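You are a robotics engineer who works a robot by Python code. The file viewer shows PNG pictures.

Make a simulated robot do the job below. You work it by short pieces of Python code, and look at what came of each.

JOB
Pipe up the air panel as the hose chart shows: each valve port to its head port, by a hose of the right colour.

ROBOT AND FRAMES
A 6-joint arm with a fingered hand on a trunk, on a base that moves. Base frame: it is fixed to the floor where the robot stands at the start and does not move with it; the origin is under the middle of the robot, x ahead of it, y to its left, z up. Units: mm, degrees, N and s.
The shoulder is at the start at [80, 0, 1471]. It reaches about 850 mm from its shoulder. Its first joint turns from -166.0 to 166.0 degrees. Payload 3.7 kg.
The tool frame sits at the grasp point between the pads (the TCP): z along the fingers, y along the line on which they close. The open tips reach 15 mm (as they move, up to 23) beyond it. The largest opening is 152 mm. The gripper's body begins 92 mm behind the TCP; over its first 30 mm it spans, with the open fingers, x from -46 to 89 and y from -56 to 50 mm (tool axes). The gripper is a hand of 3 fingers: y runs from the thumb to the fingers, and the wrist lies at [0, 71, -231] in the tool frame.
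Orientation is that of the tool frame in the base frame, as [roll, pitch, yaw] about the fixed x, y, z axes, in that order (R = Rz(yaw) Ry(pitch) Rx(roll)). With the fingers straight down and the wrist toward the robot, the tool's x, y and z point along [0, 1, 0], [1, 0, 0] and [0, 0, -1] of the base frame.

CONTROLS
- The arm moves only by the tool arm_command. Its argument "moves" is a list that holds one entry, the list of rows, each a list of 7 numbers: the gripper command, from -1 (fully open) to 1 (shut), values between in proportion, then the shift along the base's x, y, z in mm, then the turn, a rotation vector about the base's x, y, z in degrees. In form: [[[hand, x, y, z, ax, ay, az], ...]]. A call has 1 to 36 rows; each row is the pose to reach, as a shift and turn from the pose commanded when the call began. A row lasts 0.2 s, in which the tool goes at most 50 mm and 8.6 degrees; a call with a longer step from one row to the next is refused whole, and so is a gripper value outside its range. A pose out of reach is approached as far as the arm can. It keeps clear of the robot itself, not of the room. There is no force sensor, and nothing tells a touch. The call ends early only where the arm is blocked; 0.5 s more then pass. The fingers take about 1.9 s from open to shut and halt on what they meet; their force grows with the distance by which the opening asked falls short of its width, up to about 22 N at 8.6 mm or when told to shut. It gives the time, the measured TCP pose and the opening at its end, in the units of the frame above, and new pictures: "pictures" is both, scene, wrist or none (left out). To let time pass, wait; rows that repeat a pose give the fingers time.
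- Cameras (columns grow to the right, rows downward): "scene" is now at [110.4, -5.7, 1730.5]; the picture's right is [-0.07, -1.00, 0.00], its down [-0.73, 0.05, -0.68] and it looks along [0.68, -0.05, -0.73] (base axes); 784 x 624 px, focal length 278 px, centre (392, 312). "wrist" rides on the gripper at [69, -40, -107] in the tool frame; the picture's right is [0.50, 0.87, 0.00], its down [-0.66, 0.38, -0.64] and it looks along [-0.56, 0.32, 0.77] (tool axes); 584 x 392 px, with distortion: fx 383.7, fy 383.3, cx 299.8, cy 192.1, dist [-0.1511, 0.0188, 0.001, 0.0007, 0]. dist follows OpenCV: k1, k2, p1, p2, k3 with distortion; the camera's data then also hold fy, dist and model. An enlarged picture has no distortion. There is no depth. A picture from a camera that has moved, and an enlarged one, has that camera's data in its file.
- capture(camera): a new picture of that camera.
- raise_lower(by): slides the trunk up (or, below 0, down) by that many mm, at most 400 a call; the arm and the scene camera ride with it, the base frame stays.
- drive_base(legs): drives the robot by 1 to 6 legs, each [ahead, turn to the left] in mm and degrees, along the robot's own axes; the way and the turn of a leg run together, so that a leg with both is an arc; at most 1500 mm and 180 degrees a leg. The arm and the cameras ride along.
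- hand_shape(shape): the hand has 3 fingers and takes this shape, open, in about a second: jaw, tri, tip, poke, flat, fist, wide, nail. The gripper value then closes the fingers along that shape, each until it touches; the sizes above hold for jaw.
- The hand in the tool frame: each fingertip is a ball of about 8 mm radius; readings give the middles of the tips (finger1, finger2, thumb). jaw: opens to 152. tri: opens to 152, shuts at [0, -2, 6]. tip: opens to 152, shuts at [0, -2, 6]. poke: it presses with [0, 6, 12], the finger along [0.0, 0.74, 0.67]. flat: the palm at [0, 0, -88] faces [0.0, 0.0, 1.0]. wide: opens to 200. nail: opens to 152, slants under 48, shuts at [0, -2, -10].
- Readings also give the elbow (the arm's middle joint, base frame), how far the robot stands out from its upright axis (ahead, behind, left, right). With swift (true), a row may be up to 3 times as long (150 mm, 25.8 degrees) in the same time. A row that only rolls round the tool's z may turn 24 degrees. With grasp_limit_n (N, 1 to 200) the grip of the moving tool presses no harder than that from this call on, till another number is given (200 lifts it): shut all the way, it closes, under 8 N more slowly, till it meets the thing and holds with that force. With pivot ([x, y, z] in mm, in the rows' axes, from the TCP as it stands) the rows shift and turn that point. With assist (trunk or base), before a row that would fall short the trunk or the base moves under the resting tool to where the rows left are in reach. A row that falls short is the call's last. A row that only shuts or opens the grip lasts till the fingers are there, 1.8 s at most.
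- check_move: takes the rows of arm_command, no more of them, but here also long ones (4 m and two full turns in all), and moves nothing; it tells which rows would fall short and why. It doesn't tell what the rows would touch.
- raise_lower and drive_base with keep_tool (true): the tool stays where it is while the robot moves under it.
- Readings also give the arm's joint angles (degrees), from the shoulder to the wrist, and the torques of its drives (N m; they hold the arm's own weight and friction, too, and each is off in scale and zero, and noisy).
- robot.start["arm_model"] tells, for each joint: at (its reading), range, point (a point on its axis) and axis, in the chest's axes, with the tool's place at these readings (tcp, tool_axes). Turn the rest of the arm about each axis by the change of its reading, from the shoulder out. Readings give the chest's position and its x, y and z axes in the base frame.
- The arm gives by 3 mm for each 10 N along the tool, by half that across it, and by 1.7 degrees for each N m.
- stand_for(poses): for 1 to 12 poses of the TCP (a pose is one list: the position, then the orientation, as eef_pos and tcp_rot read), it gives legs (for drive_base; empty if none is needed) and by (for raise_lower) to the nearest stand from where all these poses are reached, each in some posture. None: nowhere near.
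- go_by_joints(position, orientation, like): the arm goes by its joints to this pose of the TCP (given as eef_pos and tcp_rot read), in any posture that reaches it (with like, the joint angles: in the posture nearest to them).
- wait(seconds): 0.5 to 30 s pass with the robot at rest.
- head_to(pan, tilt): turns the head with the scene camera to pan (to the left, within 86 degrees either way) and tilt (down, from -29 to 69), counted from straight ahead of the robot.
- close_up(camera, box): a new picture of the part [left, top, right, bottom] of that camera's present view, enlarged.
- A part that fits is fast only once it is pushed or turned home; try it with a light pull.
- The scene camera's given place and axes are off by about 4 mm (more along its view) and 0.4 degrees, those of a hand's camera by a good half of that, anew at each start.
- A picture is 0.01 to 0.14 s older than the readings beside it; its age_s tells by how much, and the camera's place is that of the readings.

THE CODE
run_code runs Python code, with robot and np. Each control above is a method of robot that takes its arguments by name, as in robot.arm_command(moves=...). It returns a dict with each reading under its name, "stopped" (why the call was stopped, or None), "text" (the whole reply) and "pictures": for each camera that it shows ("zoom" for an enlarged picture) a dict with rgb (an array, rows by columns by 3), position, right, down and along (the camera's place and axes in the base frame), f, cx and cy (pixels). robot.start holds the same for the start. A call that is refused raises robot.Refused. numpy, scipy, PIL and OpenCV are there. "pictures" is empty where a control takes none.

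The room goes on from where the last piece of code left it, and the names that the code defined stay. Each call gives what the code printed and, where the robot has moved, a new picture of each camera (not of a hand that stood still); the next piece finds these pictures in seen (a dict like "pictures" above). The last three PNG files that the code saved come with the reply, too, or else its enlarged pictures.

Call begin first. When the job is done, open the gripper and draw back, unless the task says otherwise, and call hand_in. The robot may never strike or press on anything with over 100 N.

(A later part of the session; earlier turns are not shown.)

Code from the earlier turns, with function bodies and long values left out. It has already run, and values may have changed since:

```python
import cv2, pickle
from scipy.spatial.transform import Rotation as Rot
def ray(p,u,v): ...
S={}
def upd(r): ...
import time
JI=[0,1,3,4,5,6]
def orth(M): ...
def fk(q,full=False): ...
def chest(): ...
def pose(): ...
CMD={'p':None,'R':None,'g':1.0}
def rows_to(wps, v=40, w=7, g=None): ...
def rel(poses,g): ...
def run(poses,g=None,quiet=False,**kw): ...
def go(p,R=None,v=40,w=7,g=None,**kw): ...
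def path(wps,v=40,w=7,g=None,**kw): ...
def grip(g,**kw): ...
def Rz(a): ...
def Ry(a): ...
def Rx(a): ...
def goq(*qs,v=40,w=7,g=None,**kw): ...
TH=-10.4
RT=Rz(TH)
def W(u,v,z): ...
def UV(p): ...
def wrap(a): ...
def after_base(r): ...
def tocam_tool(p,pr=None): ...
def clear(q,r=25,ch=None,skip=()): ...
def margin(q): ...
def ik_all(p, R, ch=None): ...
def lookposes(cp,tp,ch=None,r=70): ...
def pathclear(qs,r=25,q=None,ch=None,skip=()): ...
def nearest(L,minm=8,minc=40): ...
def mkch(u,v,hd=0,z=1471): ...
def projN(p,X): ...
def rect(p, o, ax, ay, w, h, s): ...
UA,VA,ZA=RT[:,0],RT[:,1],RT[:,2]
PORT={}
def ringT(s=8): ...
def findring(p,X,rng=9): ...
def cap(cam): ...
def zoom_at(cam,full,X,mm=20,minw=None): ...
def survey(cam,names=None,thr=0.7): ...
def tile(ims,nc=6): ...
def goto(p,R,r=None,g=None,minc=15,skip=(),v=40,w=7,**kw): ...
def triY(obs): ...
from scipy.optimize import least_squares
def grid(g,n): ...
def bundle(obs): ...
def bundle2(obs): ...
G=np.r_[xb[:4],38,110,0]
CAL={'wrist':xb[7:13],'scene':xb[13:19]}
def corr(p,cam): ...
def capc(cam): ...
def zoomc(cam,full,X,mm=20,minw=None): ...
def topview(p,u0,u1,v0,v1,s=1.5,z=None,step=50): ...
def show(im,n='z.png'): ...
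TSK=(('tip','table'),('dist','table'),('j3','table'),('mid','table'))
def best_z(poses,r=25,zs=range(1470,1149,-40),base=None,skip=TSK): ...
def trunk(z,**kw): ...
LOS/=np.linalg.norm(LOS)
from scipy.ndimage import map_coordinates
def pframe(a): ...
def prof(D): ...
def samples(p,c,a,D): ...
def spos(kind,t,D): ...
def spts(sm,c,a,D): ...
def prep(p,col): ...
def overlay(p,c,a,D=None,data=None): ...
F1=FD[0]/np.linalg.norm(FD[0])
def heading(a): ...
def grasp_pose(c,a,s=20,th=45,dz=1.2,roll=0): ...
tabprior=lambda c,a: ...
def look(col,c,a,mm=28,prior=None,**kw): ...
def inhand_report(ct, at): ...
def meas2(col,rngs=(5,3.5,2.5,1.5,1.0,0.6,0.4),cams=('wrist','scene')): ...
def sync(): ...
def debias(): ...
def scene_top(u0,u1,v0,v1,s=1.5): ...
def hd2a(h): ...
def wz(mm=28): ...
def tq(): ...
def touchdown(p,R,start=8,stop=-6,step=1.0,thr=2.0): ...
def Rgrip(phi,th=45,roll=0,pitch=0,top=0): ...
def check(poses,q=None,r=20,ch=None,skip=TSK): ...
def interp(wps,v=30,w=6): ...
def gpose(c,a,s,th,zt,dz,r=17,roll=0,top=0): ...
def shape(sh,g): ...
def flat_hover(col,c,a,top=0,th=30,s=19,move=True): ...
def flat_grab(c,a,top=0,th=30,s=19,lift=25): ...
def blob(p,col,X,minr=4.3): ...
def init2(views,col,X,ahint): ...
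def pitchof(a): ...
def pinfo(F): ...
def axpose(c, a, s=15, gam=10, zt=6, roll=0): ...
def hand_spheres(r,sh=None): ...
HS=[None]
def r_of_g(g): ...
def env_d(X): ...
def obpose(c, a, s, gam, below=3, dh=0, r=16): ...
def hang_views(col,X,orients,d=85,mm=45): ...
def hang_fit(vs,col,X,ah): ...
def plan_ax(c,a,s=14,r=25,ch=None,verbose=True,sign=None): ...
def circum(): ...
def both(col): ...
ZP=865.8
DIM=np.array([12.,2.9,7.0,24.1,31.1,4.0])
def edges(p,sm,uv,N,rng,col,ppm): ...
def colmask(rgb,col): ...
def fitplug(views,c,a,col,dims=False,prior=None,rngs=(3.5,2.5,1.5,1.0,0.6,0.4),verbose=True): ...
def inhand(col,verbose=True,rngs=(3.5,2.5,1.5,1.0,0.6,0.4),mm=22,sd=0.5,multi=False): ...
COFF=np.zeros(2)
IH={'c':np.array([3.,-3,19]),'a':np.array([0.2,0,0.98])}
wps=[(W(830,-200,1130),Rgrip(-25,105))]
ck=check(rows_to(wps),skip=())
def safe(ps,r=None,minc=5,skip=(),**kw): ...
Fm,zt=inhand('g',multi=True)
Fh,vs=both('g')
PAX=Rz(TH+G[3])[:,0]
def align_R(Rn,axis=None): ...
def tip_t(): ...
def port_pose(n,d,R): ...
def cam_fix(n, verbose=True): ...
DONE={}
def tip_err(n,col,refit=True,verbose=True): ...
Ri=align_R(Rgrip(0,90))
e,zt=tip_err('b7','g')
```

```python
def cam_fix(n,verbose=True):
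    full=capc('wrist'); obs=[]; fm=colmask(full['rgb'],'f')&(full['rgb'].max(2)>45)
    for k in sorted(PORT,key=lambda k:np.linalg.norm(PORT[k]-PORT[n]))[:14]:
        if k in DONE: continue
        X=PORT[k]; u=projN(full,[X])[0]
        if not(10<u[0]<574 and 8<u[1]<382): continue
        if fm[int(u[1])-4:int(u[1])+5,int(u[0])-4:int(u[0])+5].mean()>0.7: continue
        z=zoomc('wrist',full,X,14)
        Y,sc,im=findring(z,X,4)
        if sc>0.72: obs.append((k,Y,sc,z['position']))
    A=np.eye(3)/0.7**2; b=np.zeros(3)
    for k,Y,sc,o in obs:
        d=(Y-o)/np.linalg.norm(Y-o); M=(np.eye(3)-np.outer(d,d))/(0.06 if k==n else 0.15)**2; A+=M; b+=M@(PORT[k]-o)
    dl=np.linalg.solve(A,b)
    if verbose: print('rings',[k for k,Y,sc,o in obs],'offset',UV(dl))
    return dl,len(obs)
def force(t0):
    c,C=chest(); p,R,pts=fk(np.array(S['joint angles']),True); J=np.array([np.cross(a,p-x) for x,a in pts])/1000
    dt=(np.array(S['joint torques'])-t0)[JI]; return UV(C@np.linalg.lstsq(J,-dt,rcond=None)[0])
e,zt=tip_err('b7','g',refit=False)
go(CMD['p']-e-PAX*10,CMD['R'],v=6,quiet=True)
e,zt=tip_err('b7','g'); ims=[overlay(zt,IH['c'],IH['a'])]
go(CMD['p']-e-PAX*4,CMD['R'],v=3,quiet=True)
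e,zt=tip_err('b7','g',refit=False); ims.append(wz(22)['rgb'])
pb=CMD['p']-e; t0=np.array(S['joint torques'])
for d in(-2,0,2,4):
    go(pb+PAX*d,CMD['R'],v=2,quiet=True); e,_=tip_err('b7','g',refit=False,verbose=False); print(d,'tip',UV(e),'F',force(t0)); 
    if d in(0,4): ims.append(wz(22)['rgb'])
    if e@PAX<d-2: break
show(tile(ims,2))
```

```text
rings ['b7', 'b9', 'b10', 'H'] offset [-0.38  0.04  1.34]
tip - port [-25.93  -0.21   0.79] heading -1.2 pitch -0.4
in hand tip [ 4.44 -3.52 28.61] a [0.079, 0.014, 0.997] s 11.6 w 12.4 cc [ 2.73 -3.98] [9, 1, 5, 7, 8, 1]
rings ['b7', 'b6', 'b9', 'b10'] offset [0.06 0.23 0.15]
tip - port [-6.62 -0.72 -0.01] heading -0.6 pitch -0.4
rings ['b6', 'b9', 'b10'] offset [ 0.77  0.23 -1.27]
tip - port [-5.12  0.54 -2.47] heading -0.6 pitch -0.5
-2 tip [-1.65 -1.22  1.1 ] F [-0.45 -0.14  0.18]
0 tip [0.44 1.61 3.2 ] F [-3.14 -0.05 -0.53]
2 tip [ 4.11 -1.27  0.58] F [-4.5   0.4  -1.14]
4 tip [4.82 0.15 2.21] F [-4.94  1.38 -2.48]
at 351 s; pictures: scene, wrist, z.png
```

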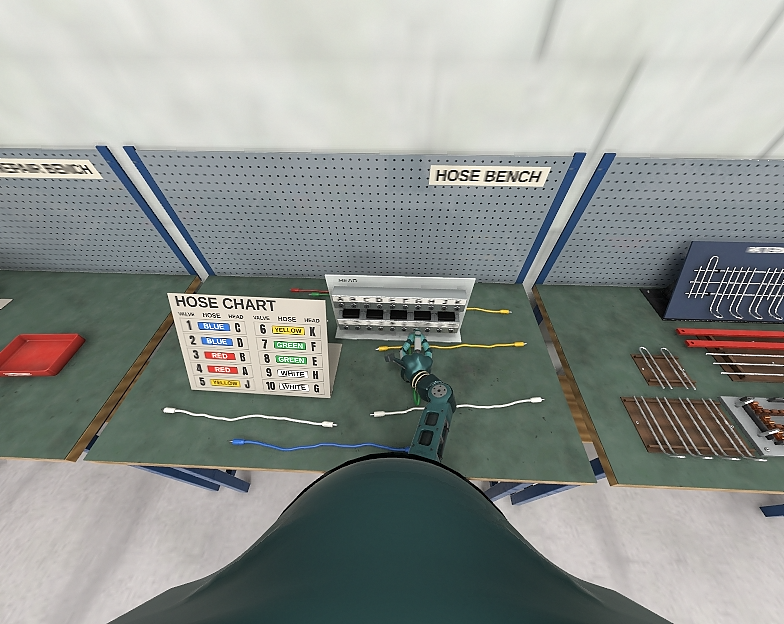

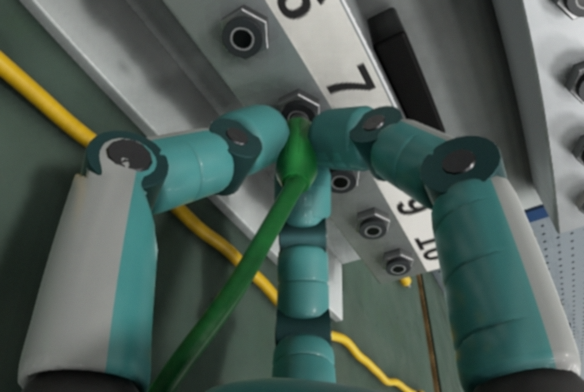

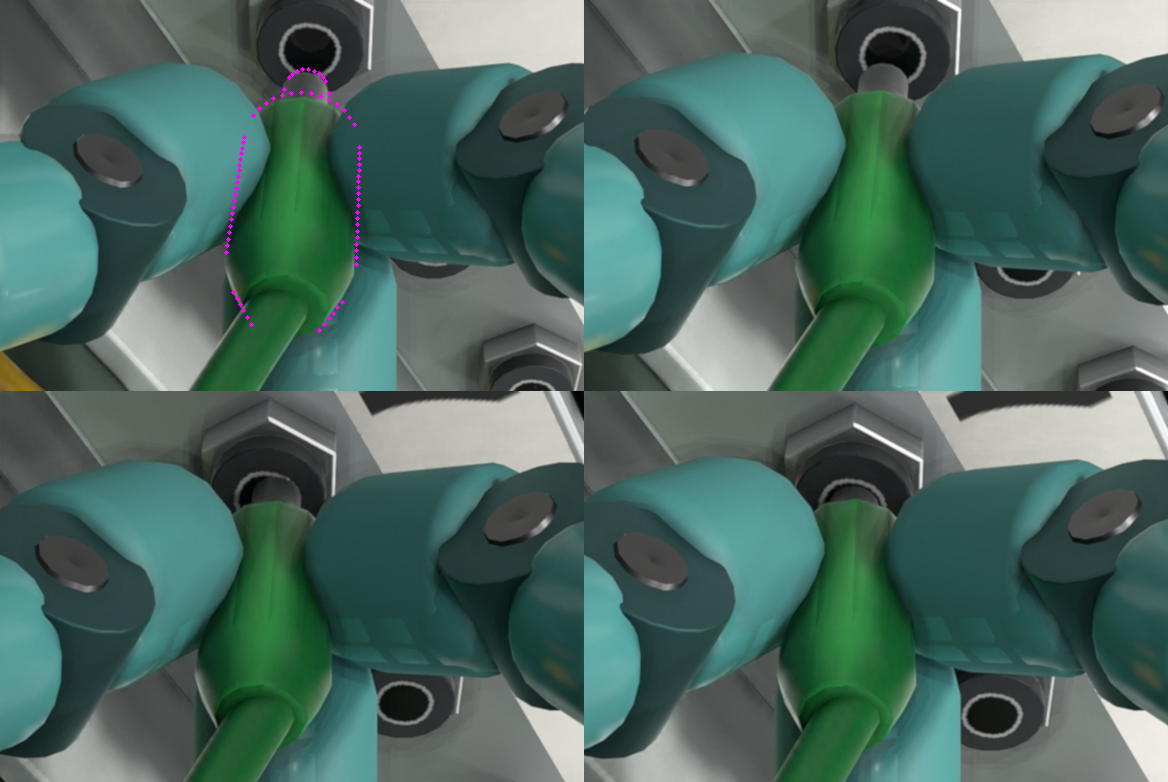

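```python
ims=[]
for d in(6,8,10,12,14,16,18):
    go(pb+PAX*d,CMD['R'],v=2,quiet=True); dl,k=cam_fix('b7',False); pp,RR=pose(); e=pp+dl+RR@tip_t()-PORT['b7']; Fo=force(t0)
    print(d,'tip',UV(e),'read',UV(e-dl),'F',Fo,S['fingertips'])
    if d in(8,12,14,16): ims.append(wz(22)['rgb'])
    if Fo[0]<-22: break
show(tile(ims,2))
```

```text
6 tip [7.49 1.83 1.99] read [6.9  0.96 2.14] F [-4.25  1.31 -2.99] [[9.8, 5.7, 5.4], [-6.8, 3.3, 5.2], [0.2, -15.7, 4.8]]
8 tip [6.87 0.94 1.29] read [6.98 0.52 2.14] F [-5.92  0.34 -2.61] [[9.8, 5.7, 5.4], [-6.8, 3.3, 5.2], [0.2, -15.7, 4.8]]
10 tip [8.83 0.26 2.75] read [8.69 0.08 2.17] F [-7.91  0.86 -1.8 ] [[9.8, 5.7, 5.4], [-6.8, 3.3, 5.2], [0.2, -15.7, 4.8]]
12 tip [8.77 1.95 1.43] read [9.62 1.63 0.5 ] F [-11.38  -0.11  -1.02] [[9.8, 5.7, 5.4], [-6.8, 3.3, 5.2], [0.2, -15.7, 4.8]]
14 tip [8.88 0.27 0.96] read [8.9  0.59 0.92] F [-14.52   0.52  -0.45] [[9.8, 5.7, 5.4], [-6.8, 3.3, 5.2], [0.2, -15.7, 4.8]]
16 tip [13.63  2.3   1.75] read [12.64  0.69  1.6 ] F [-15.53   0.42   0.71] [[9.8, 5.7, 5.4], [-6.8, 3.3, 5.2], [0.2, -15.7, 4.8]]
18 tip [11.22 -0.76 -0.93] read [12.91 -0.21 -0.19] F [-13.03   0.76  -1.19] [[9.8, 5.7, 5.4], [-6.8, 3.3, 5.2], [0.2, -15.7, 4.8]]
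at 356 s; pictures: scene, wrist, z.png
```

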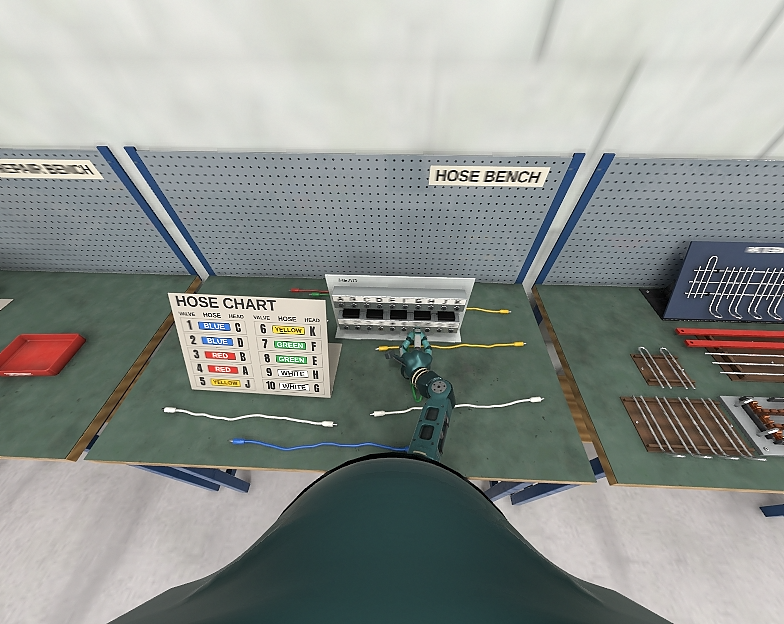

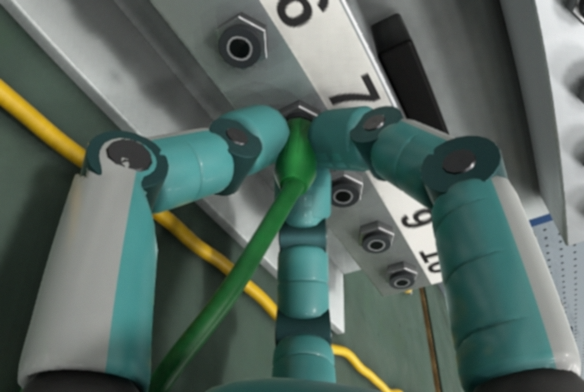

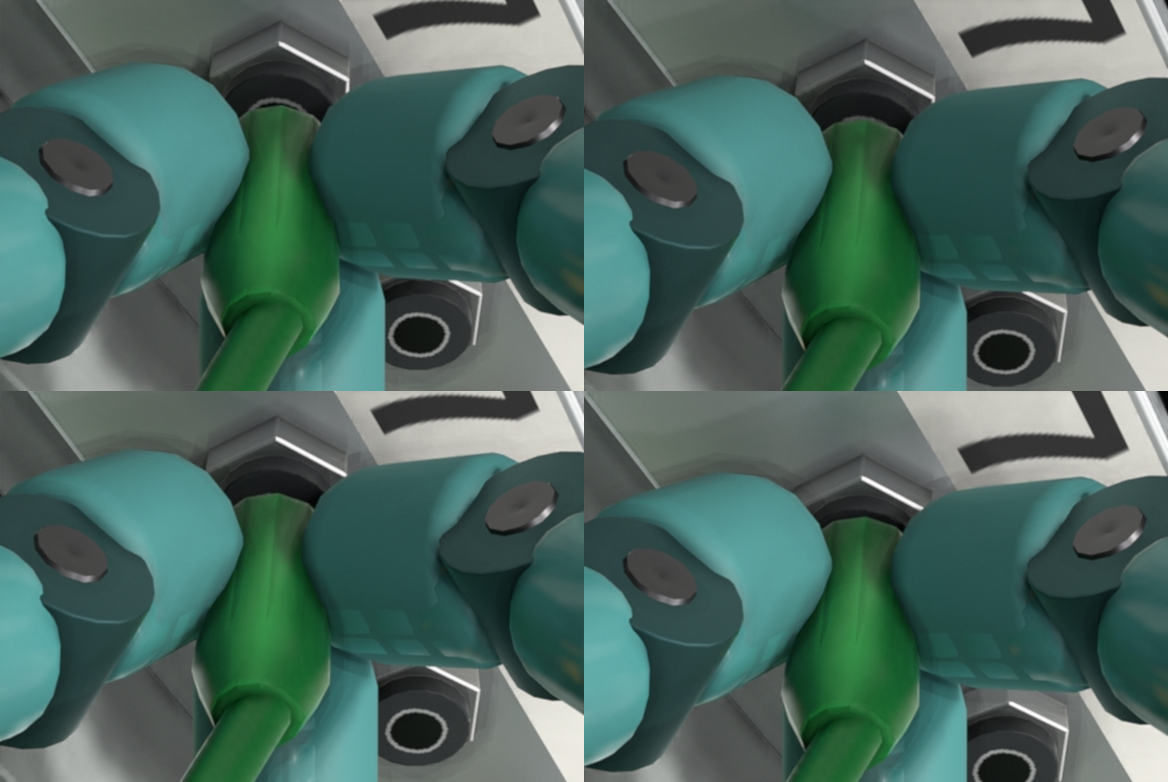

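```python
def rpose(r): return np.array(r['eef_pos'],float),Rot.from_euler('xyz',r['tcp_rot'],degrees=True).as_matrix()
TT=[]
for d in(20,22,16,12,10,8,12):
    go(pb+PAX*d,CMD['R'],v=2,quiet=True); Fo=force(t0); r=robot.capture(camera='wrist')
    t=tocam_tool(r['pictures']['wrist'],rpose(r)) if 'eef_pos' in r else None
    if t: TT.append(np.r_[t['position'],t['right'],t['down'],t['along']])
    pp,RR=pose(); print(d,'read',UV(pp+RR@tip_t()-PORT['b7']),'F',Fo,list(r.keys())[:6],t and t['position'], r.get('eef_pos'),S['eef_pos'])
show(wz(22)['rgb'])
```

```text
20 read [13.   -0.14 -0.22] F [-16.24   0.27  -1.35] ['stopped', 'text', 'taken', 'pictures'] None None [976.6, -301.5, 921.5]
22 read [13.97  0.13  0.68] F [-19.26  -0.05  -1.07] ['stopped', 'text', 'taken', 'pictures'] None None [977.6, -301.4, 922.4]
16 read [11.62  0.72  0.78] F [-10.45   1.23  -2.19] ['stopped', 'text', 'taken', 'pictures'] None None [975.4, -300.4, 922.5]
12 read [11.23  0.64  0.83] F [-5.13  1.98 -3.18] ['stopped', 'text', 'taken', 'pictures'] None None [975.0, -300.4, 922.6]
10 read [14.58 -0.41  0.97] F [-1.24  2.56 -3.62] ['stopped', 'text', 'taken', 'pictures'] None None [978.1, -302.1, 922.7]
8 read [14.27 -0.42  1.07] F [ 0.69  0.86 -3.23] ['stopped', 'text', 'taken', 'pictures'] None None [977.8, -302.0, 922.8]
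12 read [14.47 -0.38  0.97] F [-7.95  0.35 -0.8 ] ['stopped', 'text', 'taken', 'pictures'] None None [978.0, -302.0, 922.7]
at 360 s; pictures: scene, wrist, z.png
```

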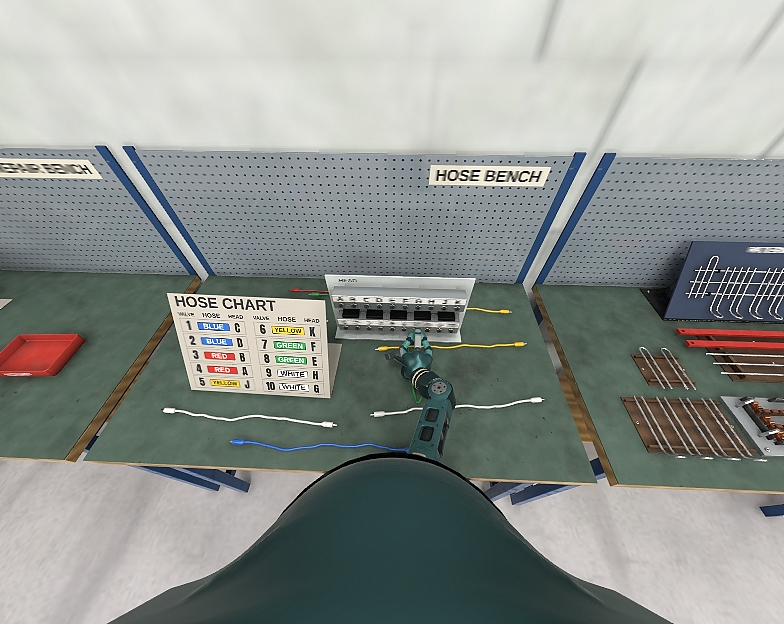

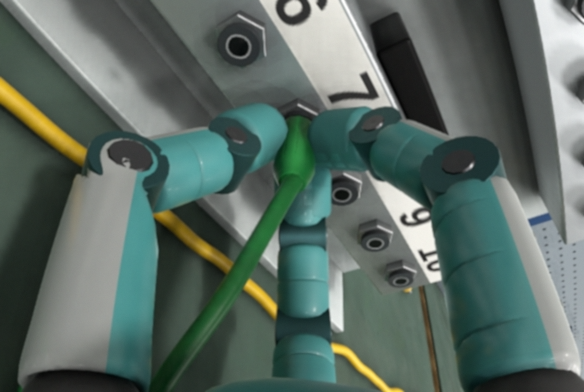

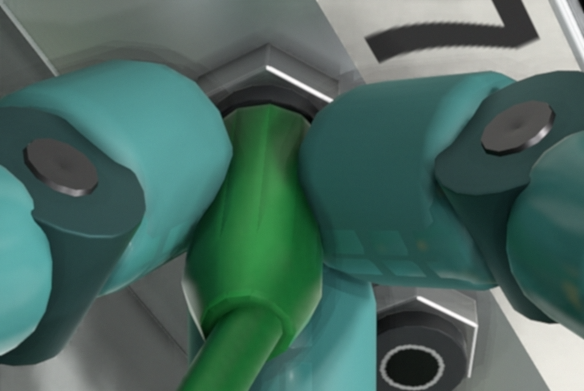

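```python
TT=[]
def ringpix(k):
    full=capc('wrist'); z=zoomc('wrist',full,PORT[k],14); Y,sc,im=findring(z,PORT[k],6); B=np.c_[z['right'],z['down'],z['along']]; d=B.T@(Y-z['position']); return np.round(d[:2]/d[2]*150,2)
for d in(9,6,4,9):
    r=go(pb+PAX*d,CMD['R'],v=2,quiet=True,pictures='wrist'); Fo=force(t0)
    t=tocam_tool(r['pictures']['wrist'],rpose(r)); TT.append(np.r_[t['position'],t['right'],t['down'],t['along']])
    print(d,'F',Fo,'ring6',ringpix('b6'),t['position'])
TT=np.mean(TT,0); print(np.round(TT,4).tolist())
show(np.zeros((8,8,3),np.uint8))
```

```text
9 F [-0.15  0.66 -5.38] ring6 [-24.9  -58.38] [  69.5   -41.15 -107.61]
6 F [ 5.5   2.69 -5.  ] ring6 [-24.99 -58.65] [  68.05  -41.18 -107.08]
4 F [ 6.12  1.94 -3.3 ] ring6 [-25.08 -58.57] [  67.99  -41.24 -106.97]
9 F [ 1.37  2.54 -3.61] ring6 [-24.96 -58.66] [  67.72  -41.21 -107.19]
[68.3133, -41.1937, -107.2113, 0.5006, 0.8657, 0.0006, -0.6612, 0.3827, -0.6453, -0.5588, 0.3227, 0.764]
at 363 s; pictures: scene, wrist, z.png
```

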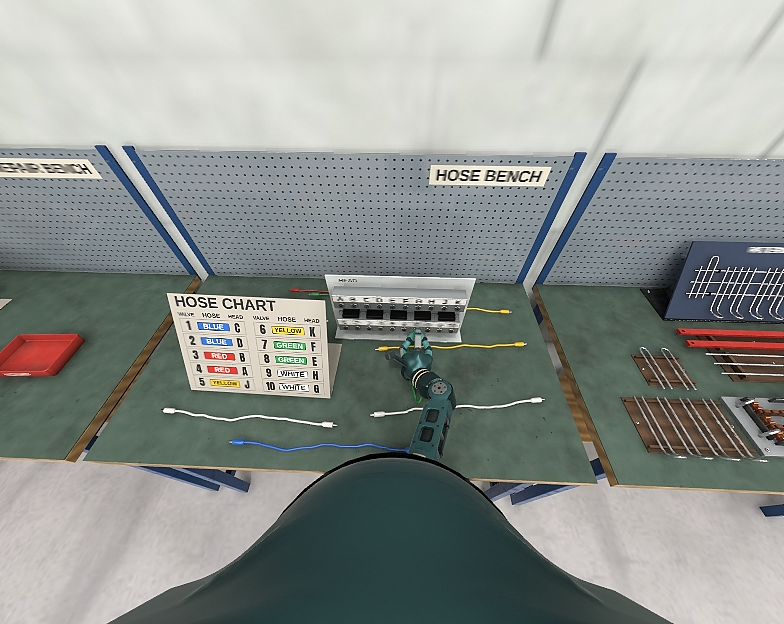

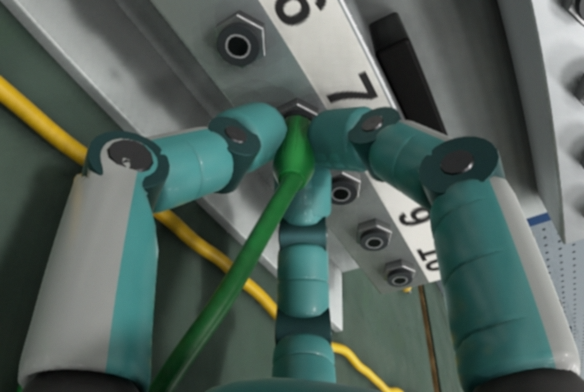

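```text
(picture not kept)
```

```python
DONE['b7']='g'
CAMB0=orth(TT[3:].reshape(3,3).T); CAMP0=np.array([68.9,-40.,-107.2])
CAMPc=CAMP0+CAMB0@CAL['wrist'][:3]; CAMBc=CAMB0@Rot.from_rotvec(np.radians(CAL['wrist'][3:])).as_matrix()
def tocam_tool(p,pr=None):
    d=dict(p); d['position']=CAMPc.copy(); d['right'],d['down'],d['along']=CAMBc.T; return d
def tool_from_pic(p):
    B=np.c_[p['right'],p['down'],p['along']]; R=B@CAMBc.T; return np.array(p['position'])-R@CAMPc,R
grip(0.6,quiet=True); ims=[wz(40)['rgb']]
go(CMD['p']-PAX*28+[0,0,3],CMD['R'],v=7,quiet=True); ims.append(wz(40)['rgb'])
go(CMD['p']-PAX*25+[0,0,60],CMD['R'],v=12,g=0.45,quiet=True)
go(CMD['p']-PAX*0+[0,0,100],CMD['R'],v=25,quiet=True); debias()
show(tile(ims,2))
```

```text
at 368 s; pictures: scene, wrist, z.png
```

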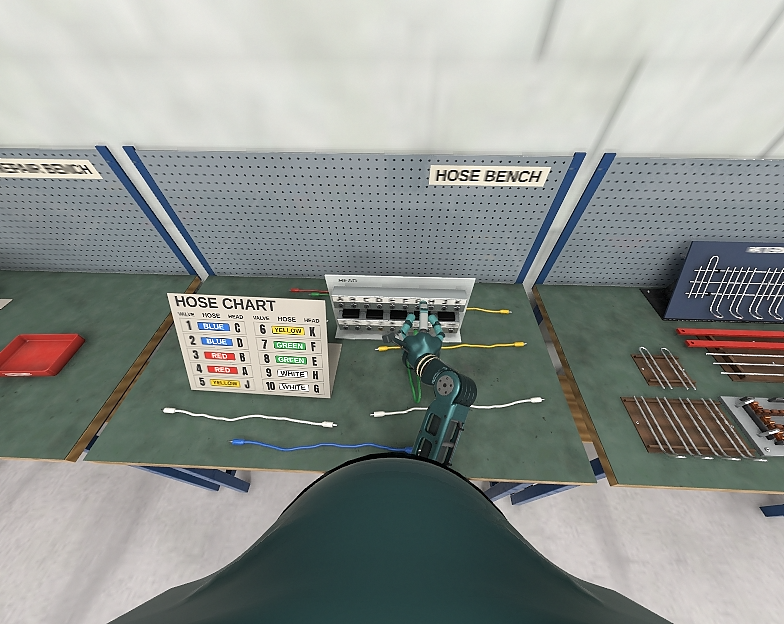

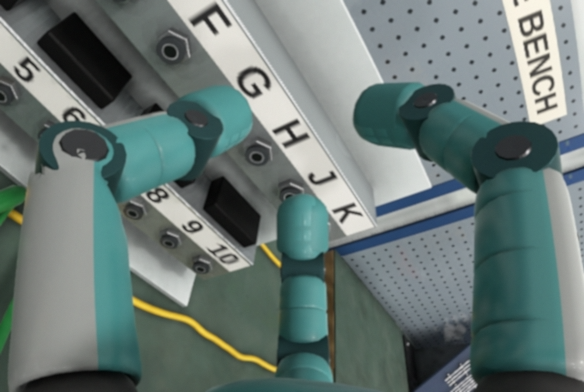

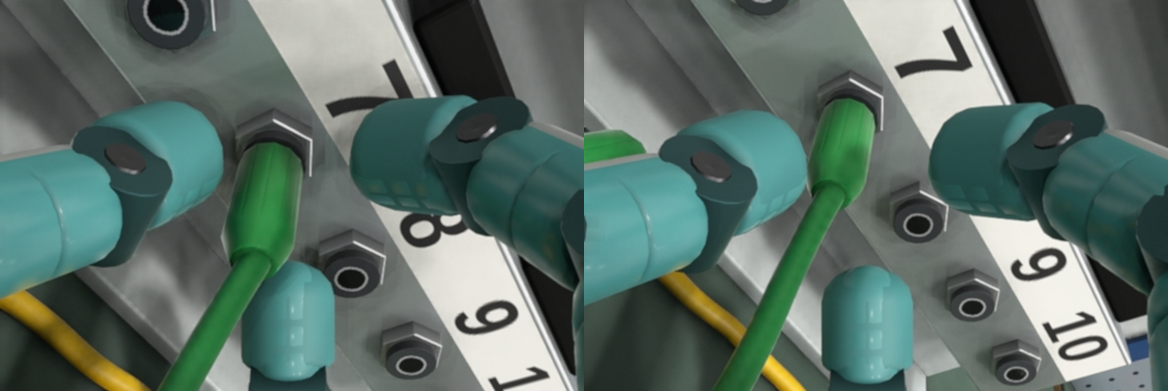

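```python
QP=[70,20,0,140,0,-110,0]
def park(z=1470,q1=70):
    if z and z>S['chest position'][2]+10: trunk(z)
    q=np.array(QP,float); q[0]=q1; qm=q.copy(); qm[0]=S['joint angles'][0]
    c=pathclear([qm,q],35)
    if c[0]<15: raise RuntimeError(str(c))
    goq(qm,q,quiet=True); debias()
park()
show(scene_top(620,1100,-560,200,1.3))
```

```text
at 374 s; pictures: scene, wrist, z.png
```

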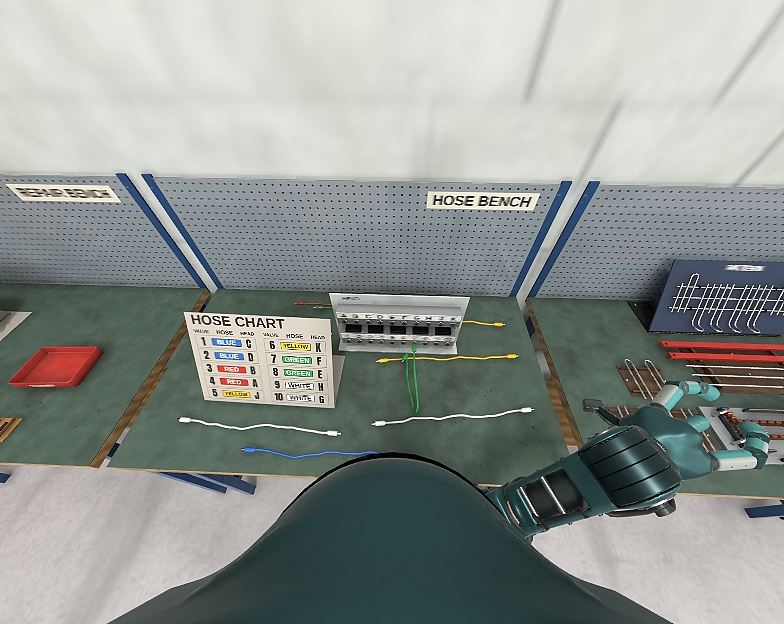

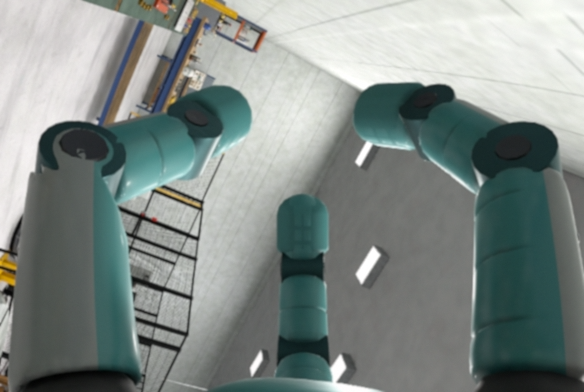

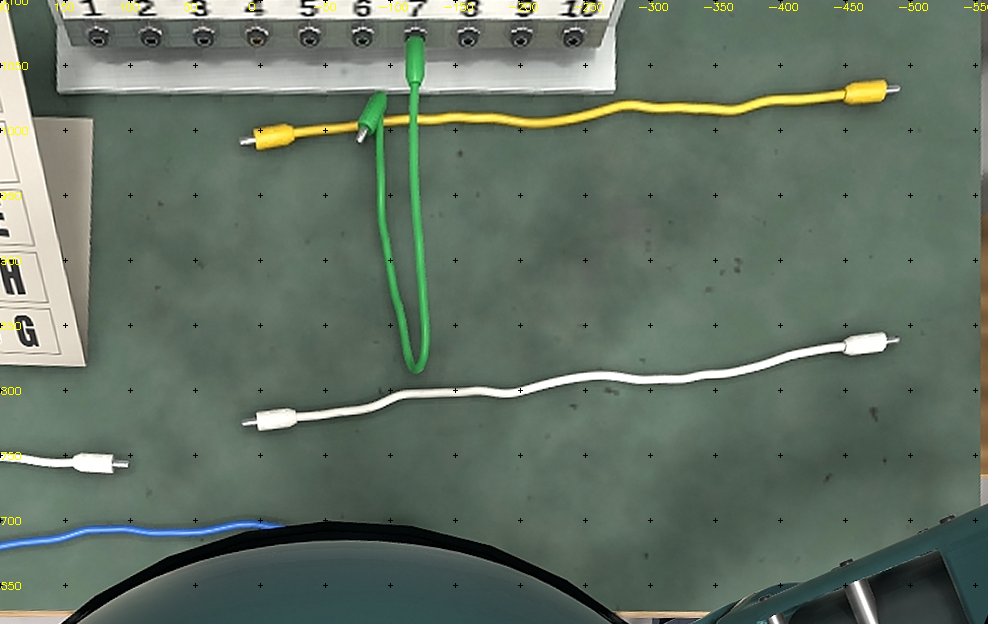

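```python
z=zoomc('scene',capc('scene'),W(930,-100,880),110); show(z['rgb'])
```

```text
at 374 s; pictures: z.png
```

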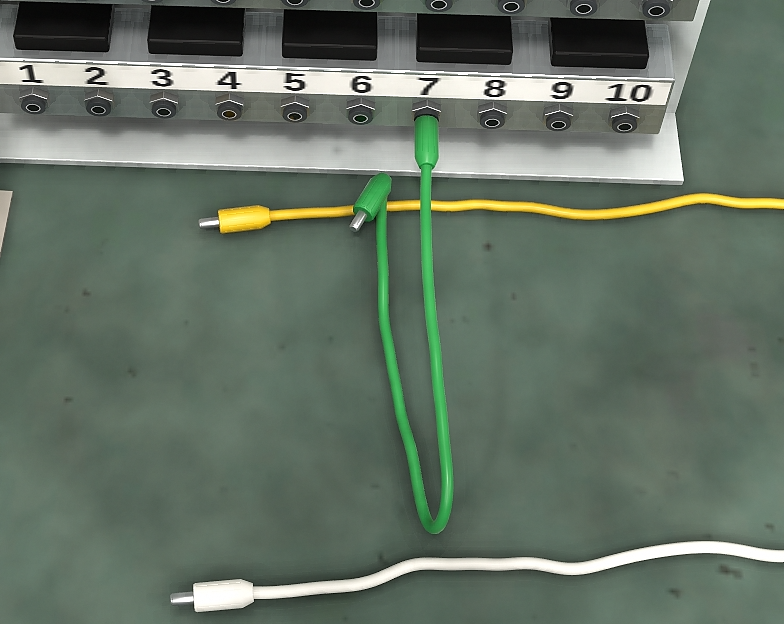

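```python
zs=zoomc('scene',capc('scene'),W(1000,-85,880),40,minw=60)
X=W(940,-95,890); Rv=Rgrip(0,55)
goq([30,20,0,130,0,-110,0],quiet=True)
goto(X-Rv@LOS*130,Rv,g=-0.3,minc=10); debias()
fw=capc('wrist'); zw=zoomc('wrist',fw,W(1000,-85,880),45)
i0=init2([zw,zs],'g',W(995,-85,885),np.array([0,0,-1.])-0.3*UA); Fe=fitplug([zw,zs],*i0,'g',rngs=(6,4,2.5,1.5,1.0,0.6,0.4)); pinfo(Fe)
show(overlay(zw,Fe['c'],Fe['a']))
```

```text
t 379.6 stop None pos [853.9, -190.9, 979.8] rot [144.8, -45.3, 34.8] w 98.7 q [10.1, -9.5, 0.0, 110.7, 39.2, -77.7, 34.3]
init [1007.45  -88.13  874.73] [0.9 0.9] areas [190, 355]
fit inl 49 / 178 [0, 10, 11, 28, 0, 0] rms 0.14 
plug [1000.58  -85.13  865.51] heading 159.0 pitch -29.9
at 380 s; pictures: scene, wrist, z.png
```

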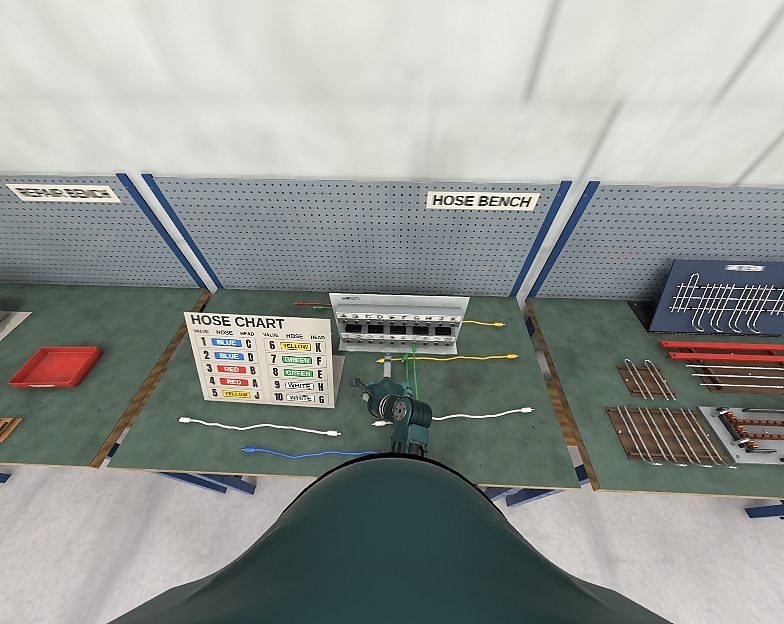

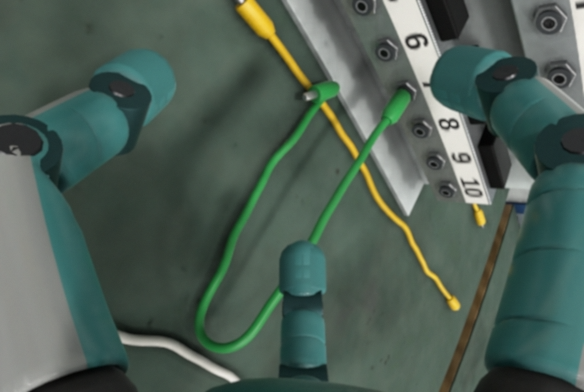

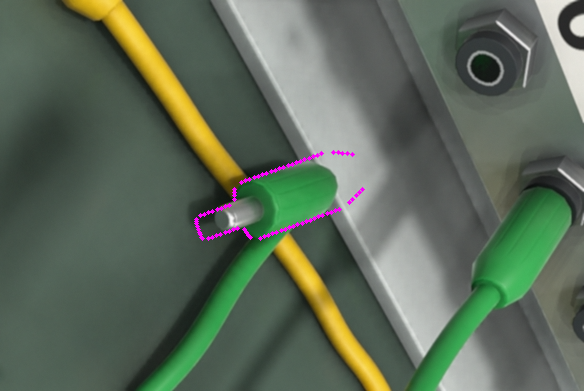

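```python
def look(col,c,a,mm=28,prior=None,**kw):
    f=capc('wrist'); z=zoomc('wrist',f,c-a*8,mm); Ft=fitplug([z],c,a,col,prior=prior,**kw); return Ft,z
tabprior=lambda c,a:[(c[2]-ZP)/0.3,a[2]/0.02]
c0,a0=W(1031,-481,ZP),hd2a(-86)
best_z([gpose(c0,a0,19,30,-10,3),(W(560,-470,872),Rgrip(-170,30))],zs=(1410,1370,1330,1290))
show(np.zeros((8,8,3),np.uint8))
```

```text
1410 [None, ([66, 13, 86, -16, -68, 159], 13, (28.6, 'j2', 'table'))]
1370 [None, ([66, 13, 94, -15, -76, 157], 15, (28.6, 'j2', 'table'))]
1330 [None, ([66, 15, 100, -15, -84, 154], 18, (28.6, 'j2', 'table'))]
1290 [None, ([66, 17, 106, -15, -92, 152], 20, (28.6, 'j2', 'table'))]
at 380 s; pictures: z.png
```

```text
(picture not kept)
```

```python
LEGS=[(668,-520),(668,-650),(676,690),(676,810)]
def base_ok(u,v): return u<=590 and all(np.hypot(u-a,v-b)>370 for a,b in LEGS)
def goodq(q,sign=None): return abs(q[0])<95 and q[5]<-12 and q[1]>-16 and abs(q[4])<125 and (not sign or q[6]*sign>0)
def find_stand(poses,r=22,us=range(230,591,40),vs=range(-380,421,40),zs=(1470,1430,1390,1350,1310,1270),hd=0,skip=TSK,minc=8,n=3,sh='nail',wdist=0.03):
    HS[0]=sh; x,y,h=S['robot x, y, heading']; u0,v0,_=UV([x,y,0]); cands=[]
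    for u in list(us)+[u0]:
        for v in list(vs)+[v0]:
            if not base_ok(u,v): continue
            for z in zs:
                ch=mkch(u,v,hd,z); ms=[];Q=[]
                for P_ in poses:
                    qs=[q for q in ik_all(P_[0],P_[1],ch) if goodq(q,P_[2] if len(P_)>2 else None)]
                    if not qs: break
                    q=max(qs,key=margin); ms.append(min(margin(q),q[3]-15,q[1]+26,-q[5])); Q.append(q)
                else:
                    d=np.hypot(u-u0,v-v0); cands.append((min(min(ms),22)-wdist*d-(3 if d>5 else 0)-0.003*abs(z-S['chest position'][2]),round(u),round(v),z,Q,ch))
    cands.sort(key=lambda c:-c[0]); out=[]
    for c in cands[:150]:
        cl=min(clear(q,r,c[5],skip) for q in c[4])
        if cl[0]>=minc:
            out.append(c[1:4]); print(c[1:4],round(c[0],1),[np.round(q[JI]).astype(int).tolist() for q in c[4]],cl)
            if len(out)>=n: break
    HS[0]=None; return out
t=time.time()
st=find_stand([gpose(c0,a0,19,30,-10,3),(W(560,-470,872),Rgrip(-170,30),1)]); print(time.time()-t)
show(np.zeros((8,8,3),np.uint8))
```

```text
(430, -100, 1310) 16.8 [[33, 48, 44, 17, -61, 100], [67, 8, 115, -13, -91, 149]] (18.6, 'j2', 'table')
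(470, -62, 1350) 16.2 [[39, 47, 37, 21, -56, 90], [76, 9, 104, -8, -80, 144]] (18.6, 'j2', 'table')
(470, -62, 1310) 16.0 [[39, 45, 50, 19, -66, 95], [76, 11, 110, -8, -88, 143]] (18.6, 'j2', 'table')
0.8371448516845703
at 380 s; pictures: z.png
```

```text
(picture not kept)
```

```python
def base_uv():
    x,y,h=S['robot x, y, heading']; return UV([x,y,0])[:2],wrap(h-TH)
def fwd(u):
    (u0,v0),h=base_uv(); return after_base(robot.drive_base(legs=[[float((u-u0)/np.cos(np.radians(h))),0]]))
park(q1=45); fwd(470); trunk(1340); shape('nail',0.55)
Ft,z=flat_hover('y',c0,a0); show(overlay(z,Ft['c'],Ft['a']))
```

```text
base uv [472.06 -59.87] hd 1.9 stop None chest z 1467.0 out [495.0, 268.0, 304.0, 410.0]
fit inl 84 / 93 [9, 11, 14, 40, 10, 0] rms 0.08 
plug [1028.88 -477.74  865.83] -84.9
at 396 s; pictures: scene, wrist, z.png
```

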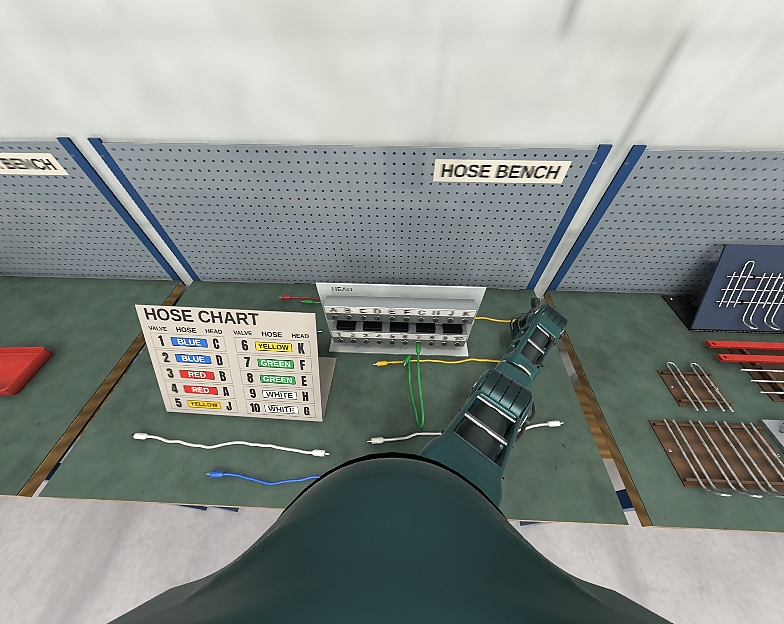

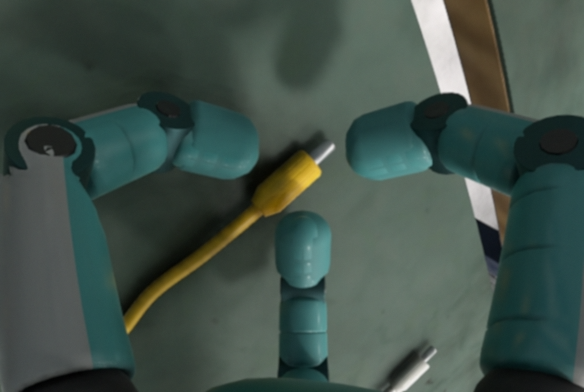

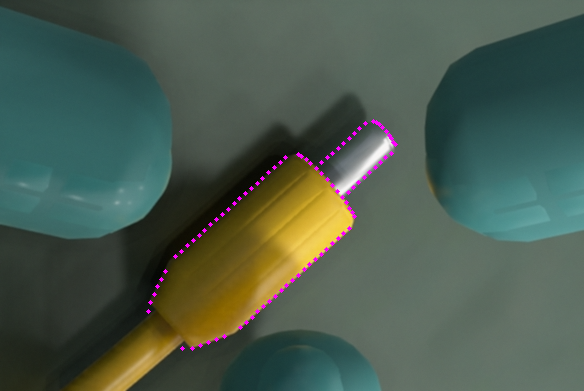

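```python
p,R=flat_grab(Ft['c'],Ft['a'])
assert 11<S['grip_width']<19
wps=[(W(1000,-545,905),Rgrip(-100,30)),(W(850,-560,905),Rgrip(-135,30)),(W(690,-500,900),Rgrip(-165,30)),(W(600,-450,880),Rgrip(-175,30)),(W(560,-440,870),Rgrip(-175,30))]
print(check(rows_to(wps)))
safe(rows_to(wps,v=20,w=5),skip=TSK); print(S['fingertips'])
def nail_plug():
    pp,RR=pose(); a=RR@(F1*np.cos(np.radians(30))+np.array([0,0,0.5])); return pp+RR@(-8*F1+[0,0,-10])+a*19,a
show(scene_top(540,1100,-600,0,1.0))
```

```text
touch at 0.0 dtq -3.5 meas dz 2.2
held 13.5 [[11.4, 6.2, -9.8], [-13.5, 8.0, -10.1], [0.1, -14.0, -10.5]]
{'q': [76, 7, 109, -12, -83, 150], 'margin': 17.4, 'err': 0.0, 'clear': (29.0, 'j2', 'table'), 'jump': 16.1}
t 409.5 stop None pos [470.6, -534.1, 869.1] rot [163.9, -25.7, -151.7] w 13.2 q [76.1, 6.7, 0.0, 108.4, -12.2, -82.6, 149.7]
[[11.4, 6.2, -9.8], [-13.5, 8.0, -10.1], [-0.5, -16.0, -10.6]]
at 410 s; pictures: scene, wrist, z.png
```

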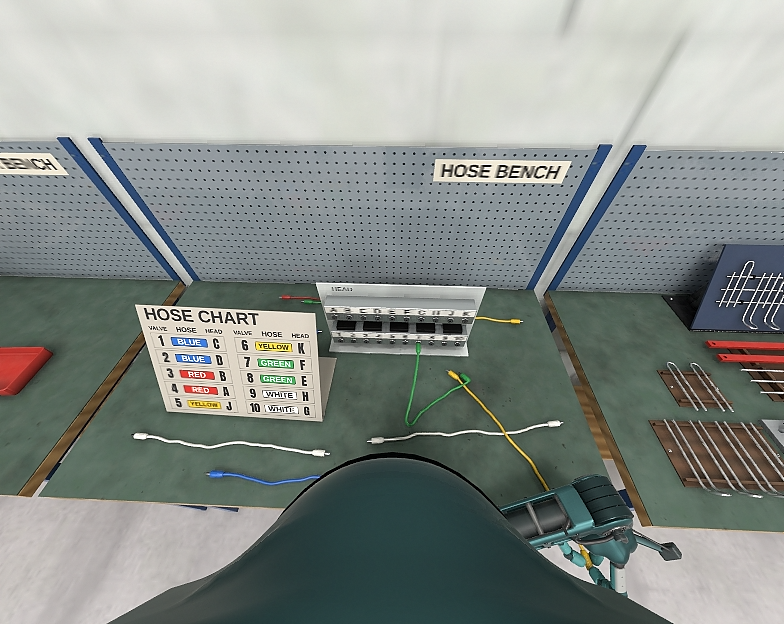

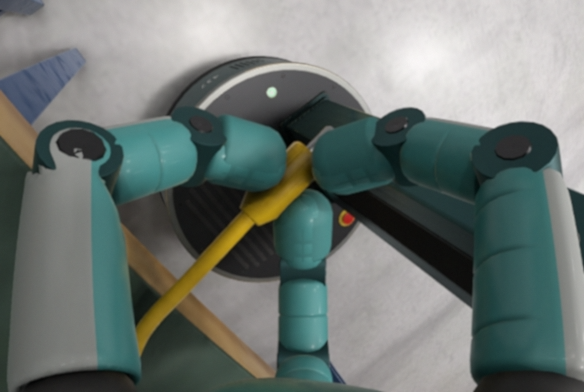

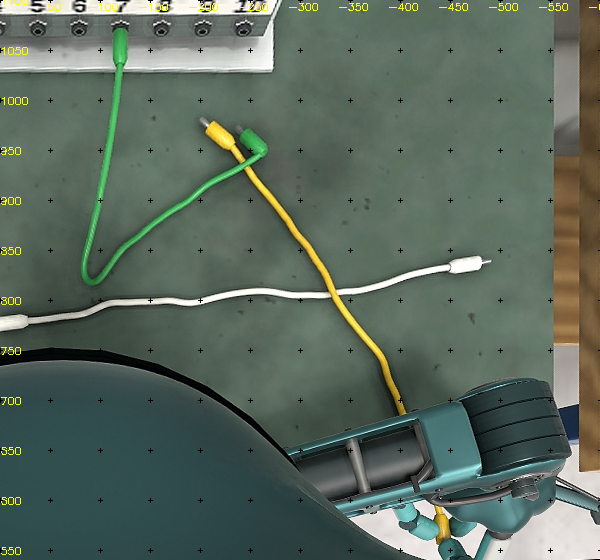

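```python
def mono_find(z,col,X,ah,verbose=True):
    b=blob(z,col,X)
    if b is None: return None
    ce,d,ppm,area=b; m=colmask(z['rgb'],col).astype(np.uint8); k=max(3,int(1.2*ppm)|1); m=cv2.morphologyEx(m,cv2.MORPH_CLOSE,cv2.getStructuringElement(cv2.MORPH_ELLIPSE,(k,k)))
    dt=cv2.distanceTransform(m,cv2.DIST_L2,5); yy,xx=np.mgrid[:m.shape[0],:m.shape[1]]; rad=dt[np.hypot(xx-ce[0],yy-ce[1])<6*ppm].max()
    o,r0=ray(z,*ce); dist=7.0*z['f']/rad/(r0@z['along'])**1.5; Xc=o+r0*dist
    t=ray(z,*(ce+d*10))[1]-r0; t-=r0*(t@r0); t/=np.linalg.norm(t)
    if t@ah<0: t=-t
    best=None
    for an in(30,45,60,80):
        a=np.cos(np.radians(an))*r0+np.sin(np.radians(an))*t
        F=fitplug([z],Xc+a*13.5,a,col,rngs=(4,2.5,1.5,1.0,0.6,0.4),verbose=False)
        if F is None: continue
        c_=F['cnt']; F['score']=F['n']+c_['tiprim']+c_['frontrim']+c_['taper']
        if best is None or F['score']>best['score']: best=F
    if best and verbose: print(best['n'],list(best['cnt'].values()),end=' '); pinfo(best)
    return best
def release_edge():
    c,a=nail_plug(); R=CMD['R']; pp=CMD['p'].copy()
    grip(0.4,quiet=True); upd(robot.wait(seconds=1))
    go(pp+[0,0,25],R,v=10,quiet=True); shape('tri',0.1); debias()
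    X=c-a*22-[0,0,28]; ah=a-[0,0,0.7]
    go(X-R@LOS*75,R,v=15,quiet=True); debias()
    return X,ah/np.linalg.norm(ah)
X,ah=release_edge()
z=zoomc('wrist',capc('wrist'),X,55); Fe=mono_find(z,'y',X,ah)
z=zoomc('wrist',capc('wrist'),Fe['c']-Fe['a']*10,28); Fe=mono_find(z,'y',Fe['c']-Fe['a']*13,Fe['a'])
res=plan_ax(Fe['c'],Fe['a'],s=16,r=23)
show(overlay(z,Fe['c'],Fe['a']))
```

```text
80 [9, 7, 14, 40, 10, 0] plug [ 571.84 -459.95  828.5 ] heading -149.2 pitch -26.6
48 [1, 0, 0, 39, 8, 0] plug [ 559.59 -419.34  740.98] heading -144.0 pitch -15.2
(162.8, 30, 40, 36, (-24.2, 'body', 'table'), [82.0, -17.0, 97.0, 22.0, -42.0, 67.0])
(168.3, 30, 45, 39, (-24.8, 'body', 'table'), [85.0, -15.0, 99.0, 24.0, -50.0, 67.0])
(181.0, 30, 35, 33, (-29.4, 'cam', 'table'), [79.0, -18.0, 94.0, 20.0, -33.0, 67.0])
at 418 s; pictures: scene, wrist, z.png
```

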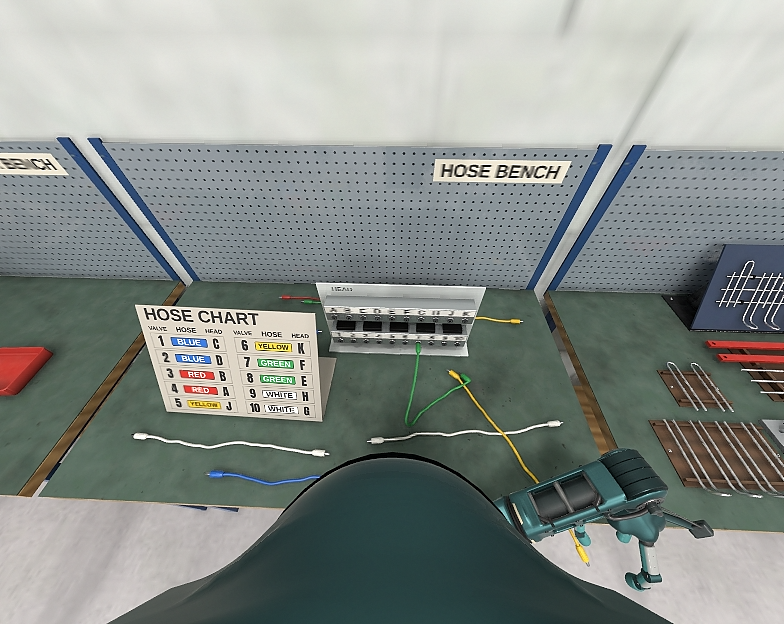

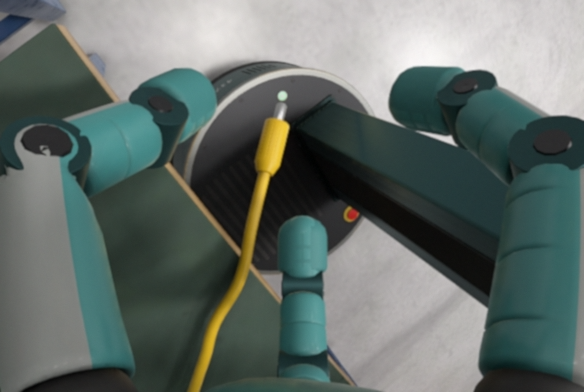

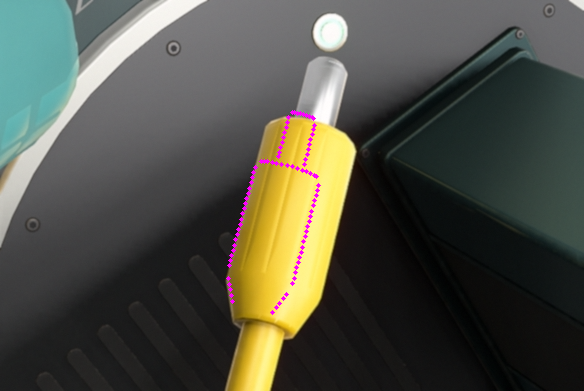

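```python
def colmask(rgb,col):
    h=cv2.cvtColor(cv2.GaussianBlur(rgb,(0,0),1.0),cv2.COLOR_RGB2HSV).astype(int); H,Sa,V=h[...,0]*2,h[...,1],h[...,2]
    if col=='g': return (H>100)&(H<150)&(((Sa>100)&(V>25))|((Sa>70)&(V>170)))
    if col=='y': return (H>39)&(H<66)&(((Sa>130)&(V>45))|((Sa>60)&(V>200)))
    if col=='r': return ((H>345)|(H<15))&(((Sa>120)&(V>30))|((Sa>60)&(V>200)))
    if col=='b': return (H>200)&(H<235)&(((Sa>115)&(V>35))|((Sa>70)&(V>210)))
    if col=='w': return (Sa<45)&(V>115)
    return (H>155)&(H<195)&(Sa>70)
def refit(col,F,mm=28,sd=4,rngs=(5,3.5,2.5,1.5,1.0,0.6,0.4)):
    Fn,z=look(col,F['c'],F['a'],mm,prior=lambda c,a:list((c-F['c'])/sd)+list((a-F['a'])/0.1),rngs=rngs,verbose=False)
    if Fn is None: raise RuntimeError('plug lost')
    print(Fn['n'],list(Fn['cnt'].values()),end=' '); pinfo(Fn); return Fn,z
Fe={'c':W(571.84,-459.95,828.5),'a':RT@Rz(-149.2)@Ry(26.6)@np.array([1.,0,0])}
Fe,z=refit('y',Fe)
res=plan_ax(Fe['c'],Fe['a'],s=16,r=23)
show(overlay(z,Fe['c'],Fe['a']))
```

```text
87 [9, 15, 14, 40, 9, 0] plug [ 571.44 -459.25  826.93] heading -148.9 pitch -26.0
(98.3, -20, 60, 37, (-8.4, 'j2', 'table'), [73.0, 7.0, 102.0, -11.0, -76.0, 148.0])
(99.5, -10, 65, 40, (-8.5, 'mid', 'table'), [78.0, 5.0, 106.0, 2.0, -77.0, 135.0])
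(100.3, -10, 60, 35, (-9.9, 'mid', 'table'), [75.0, 4.0, 105.0, -4.0, -75.0, 137.0])
at 418 s; pictures: z.png
```

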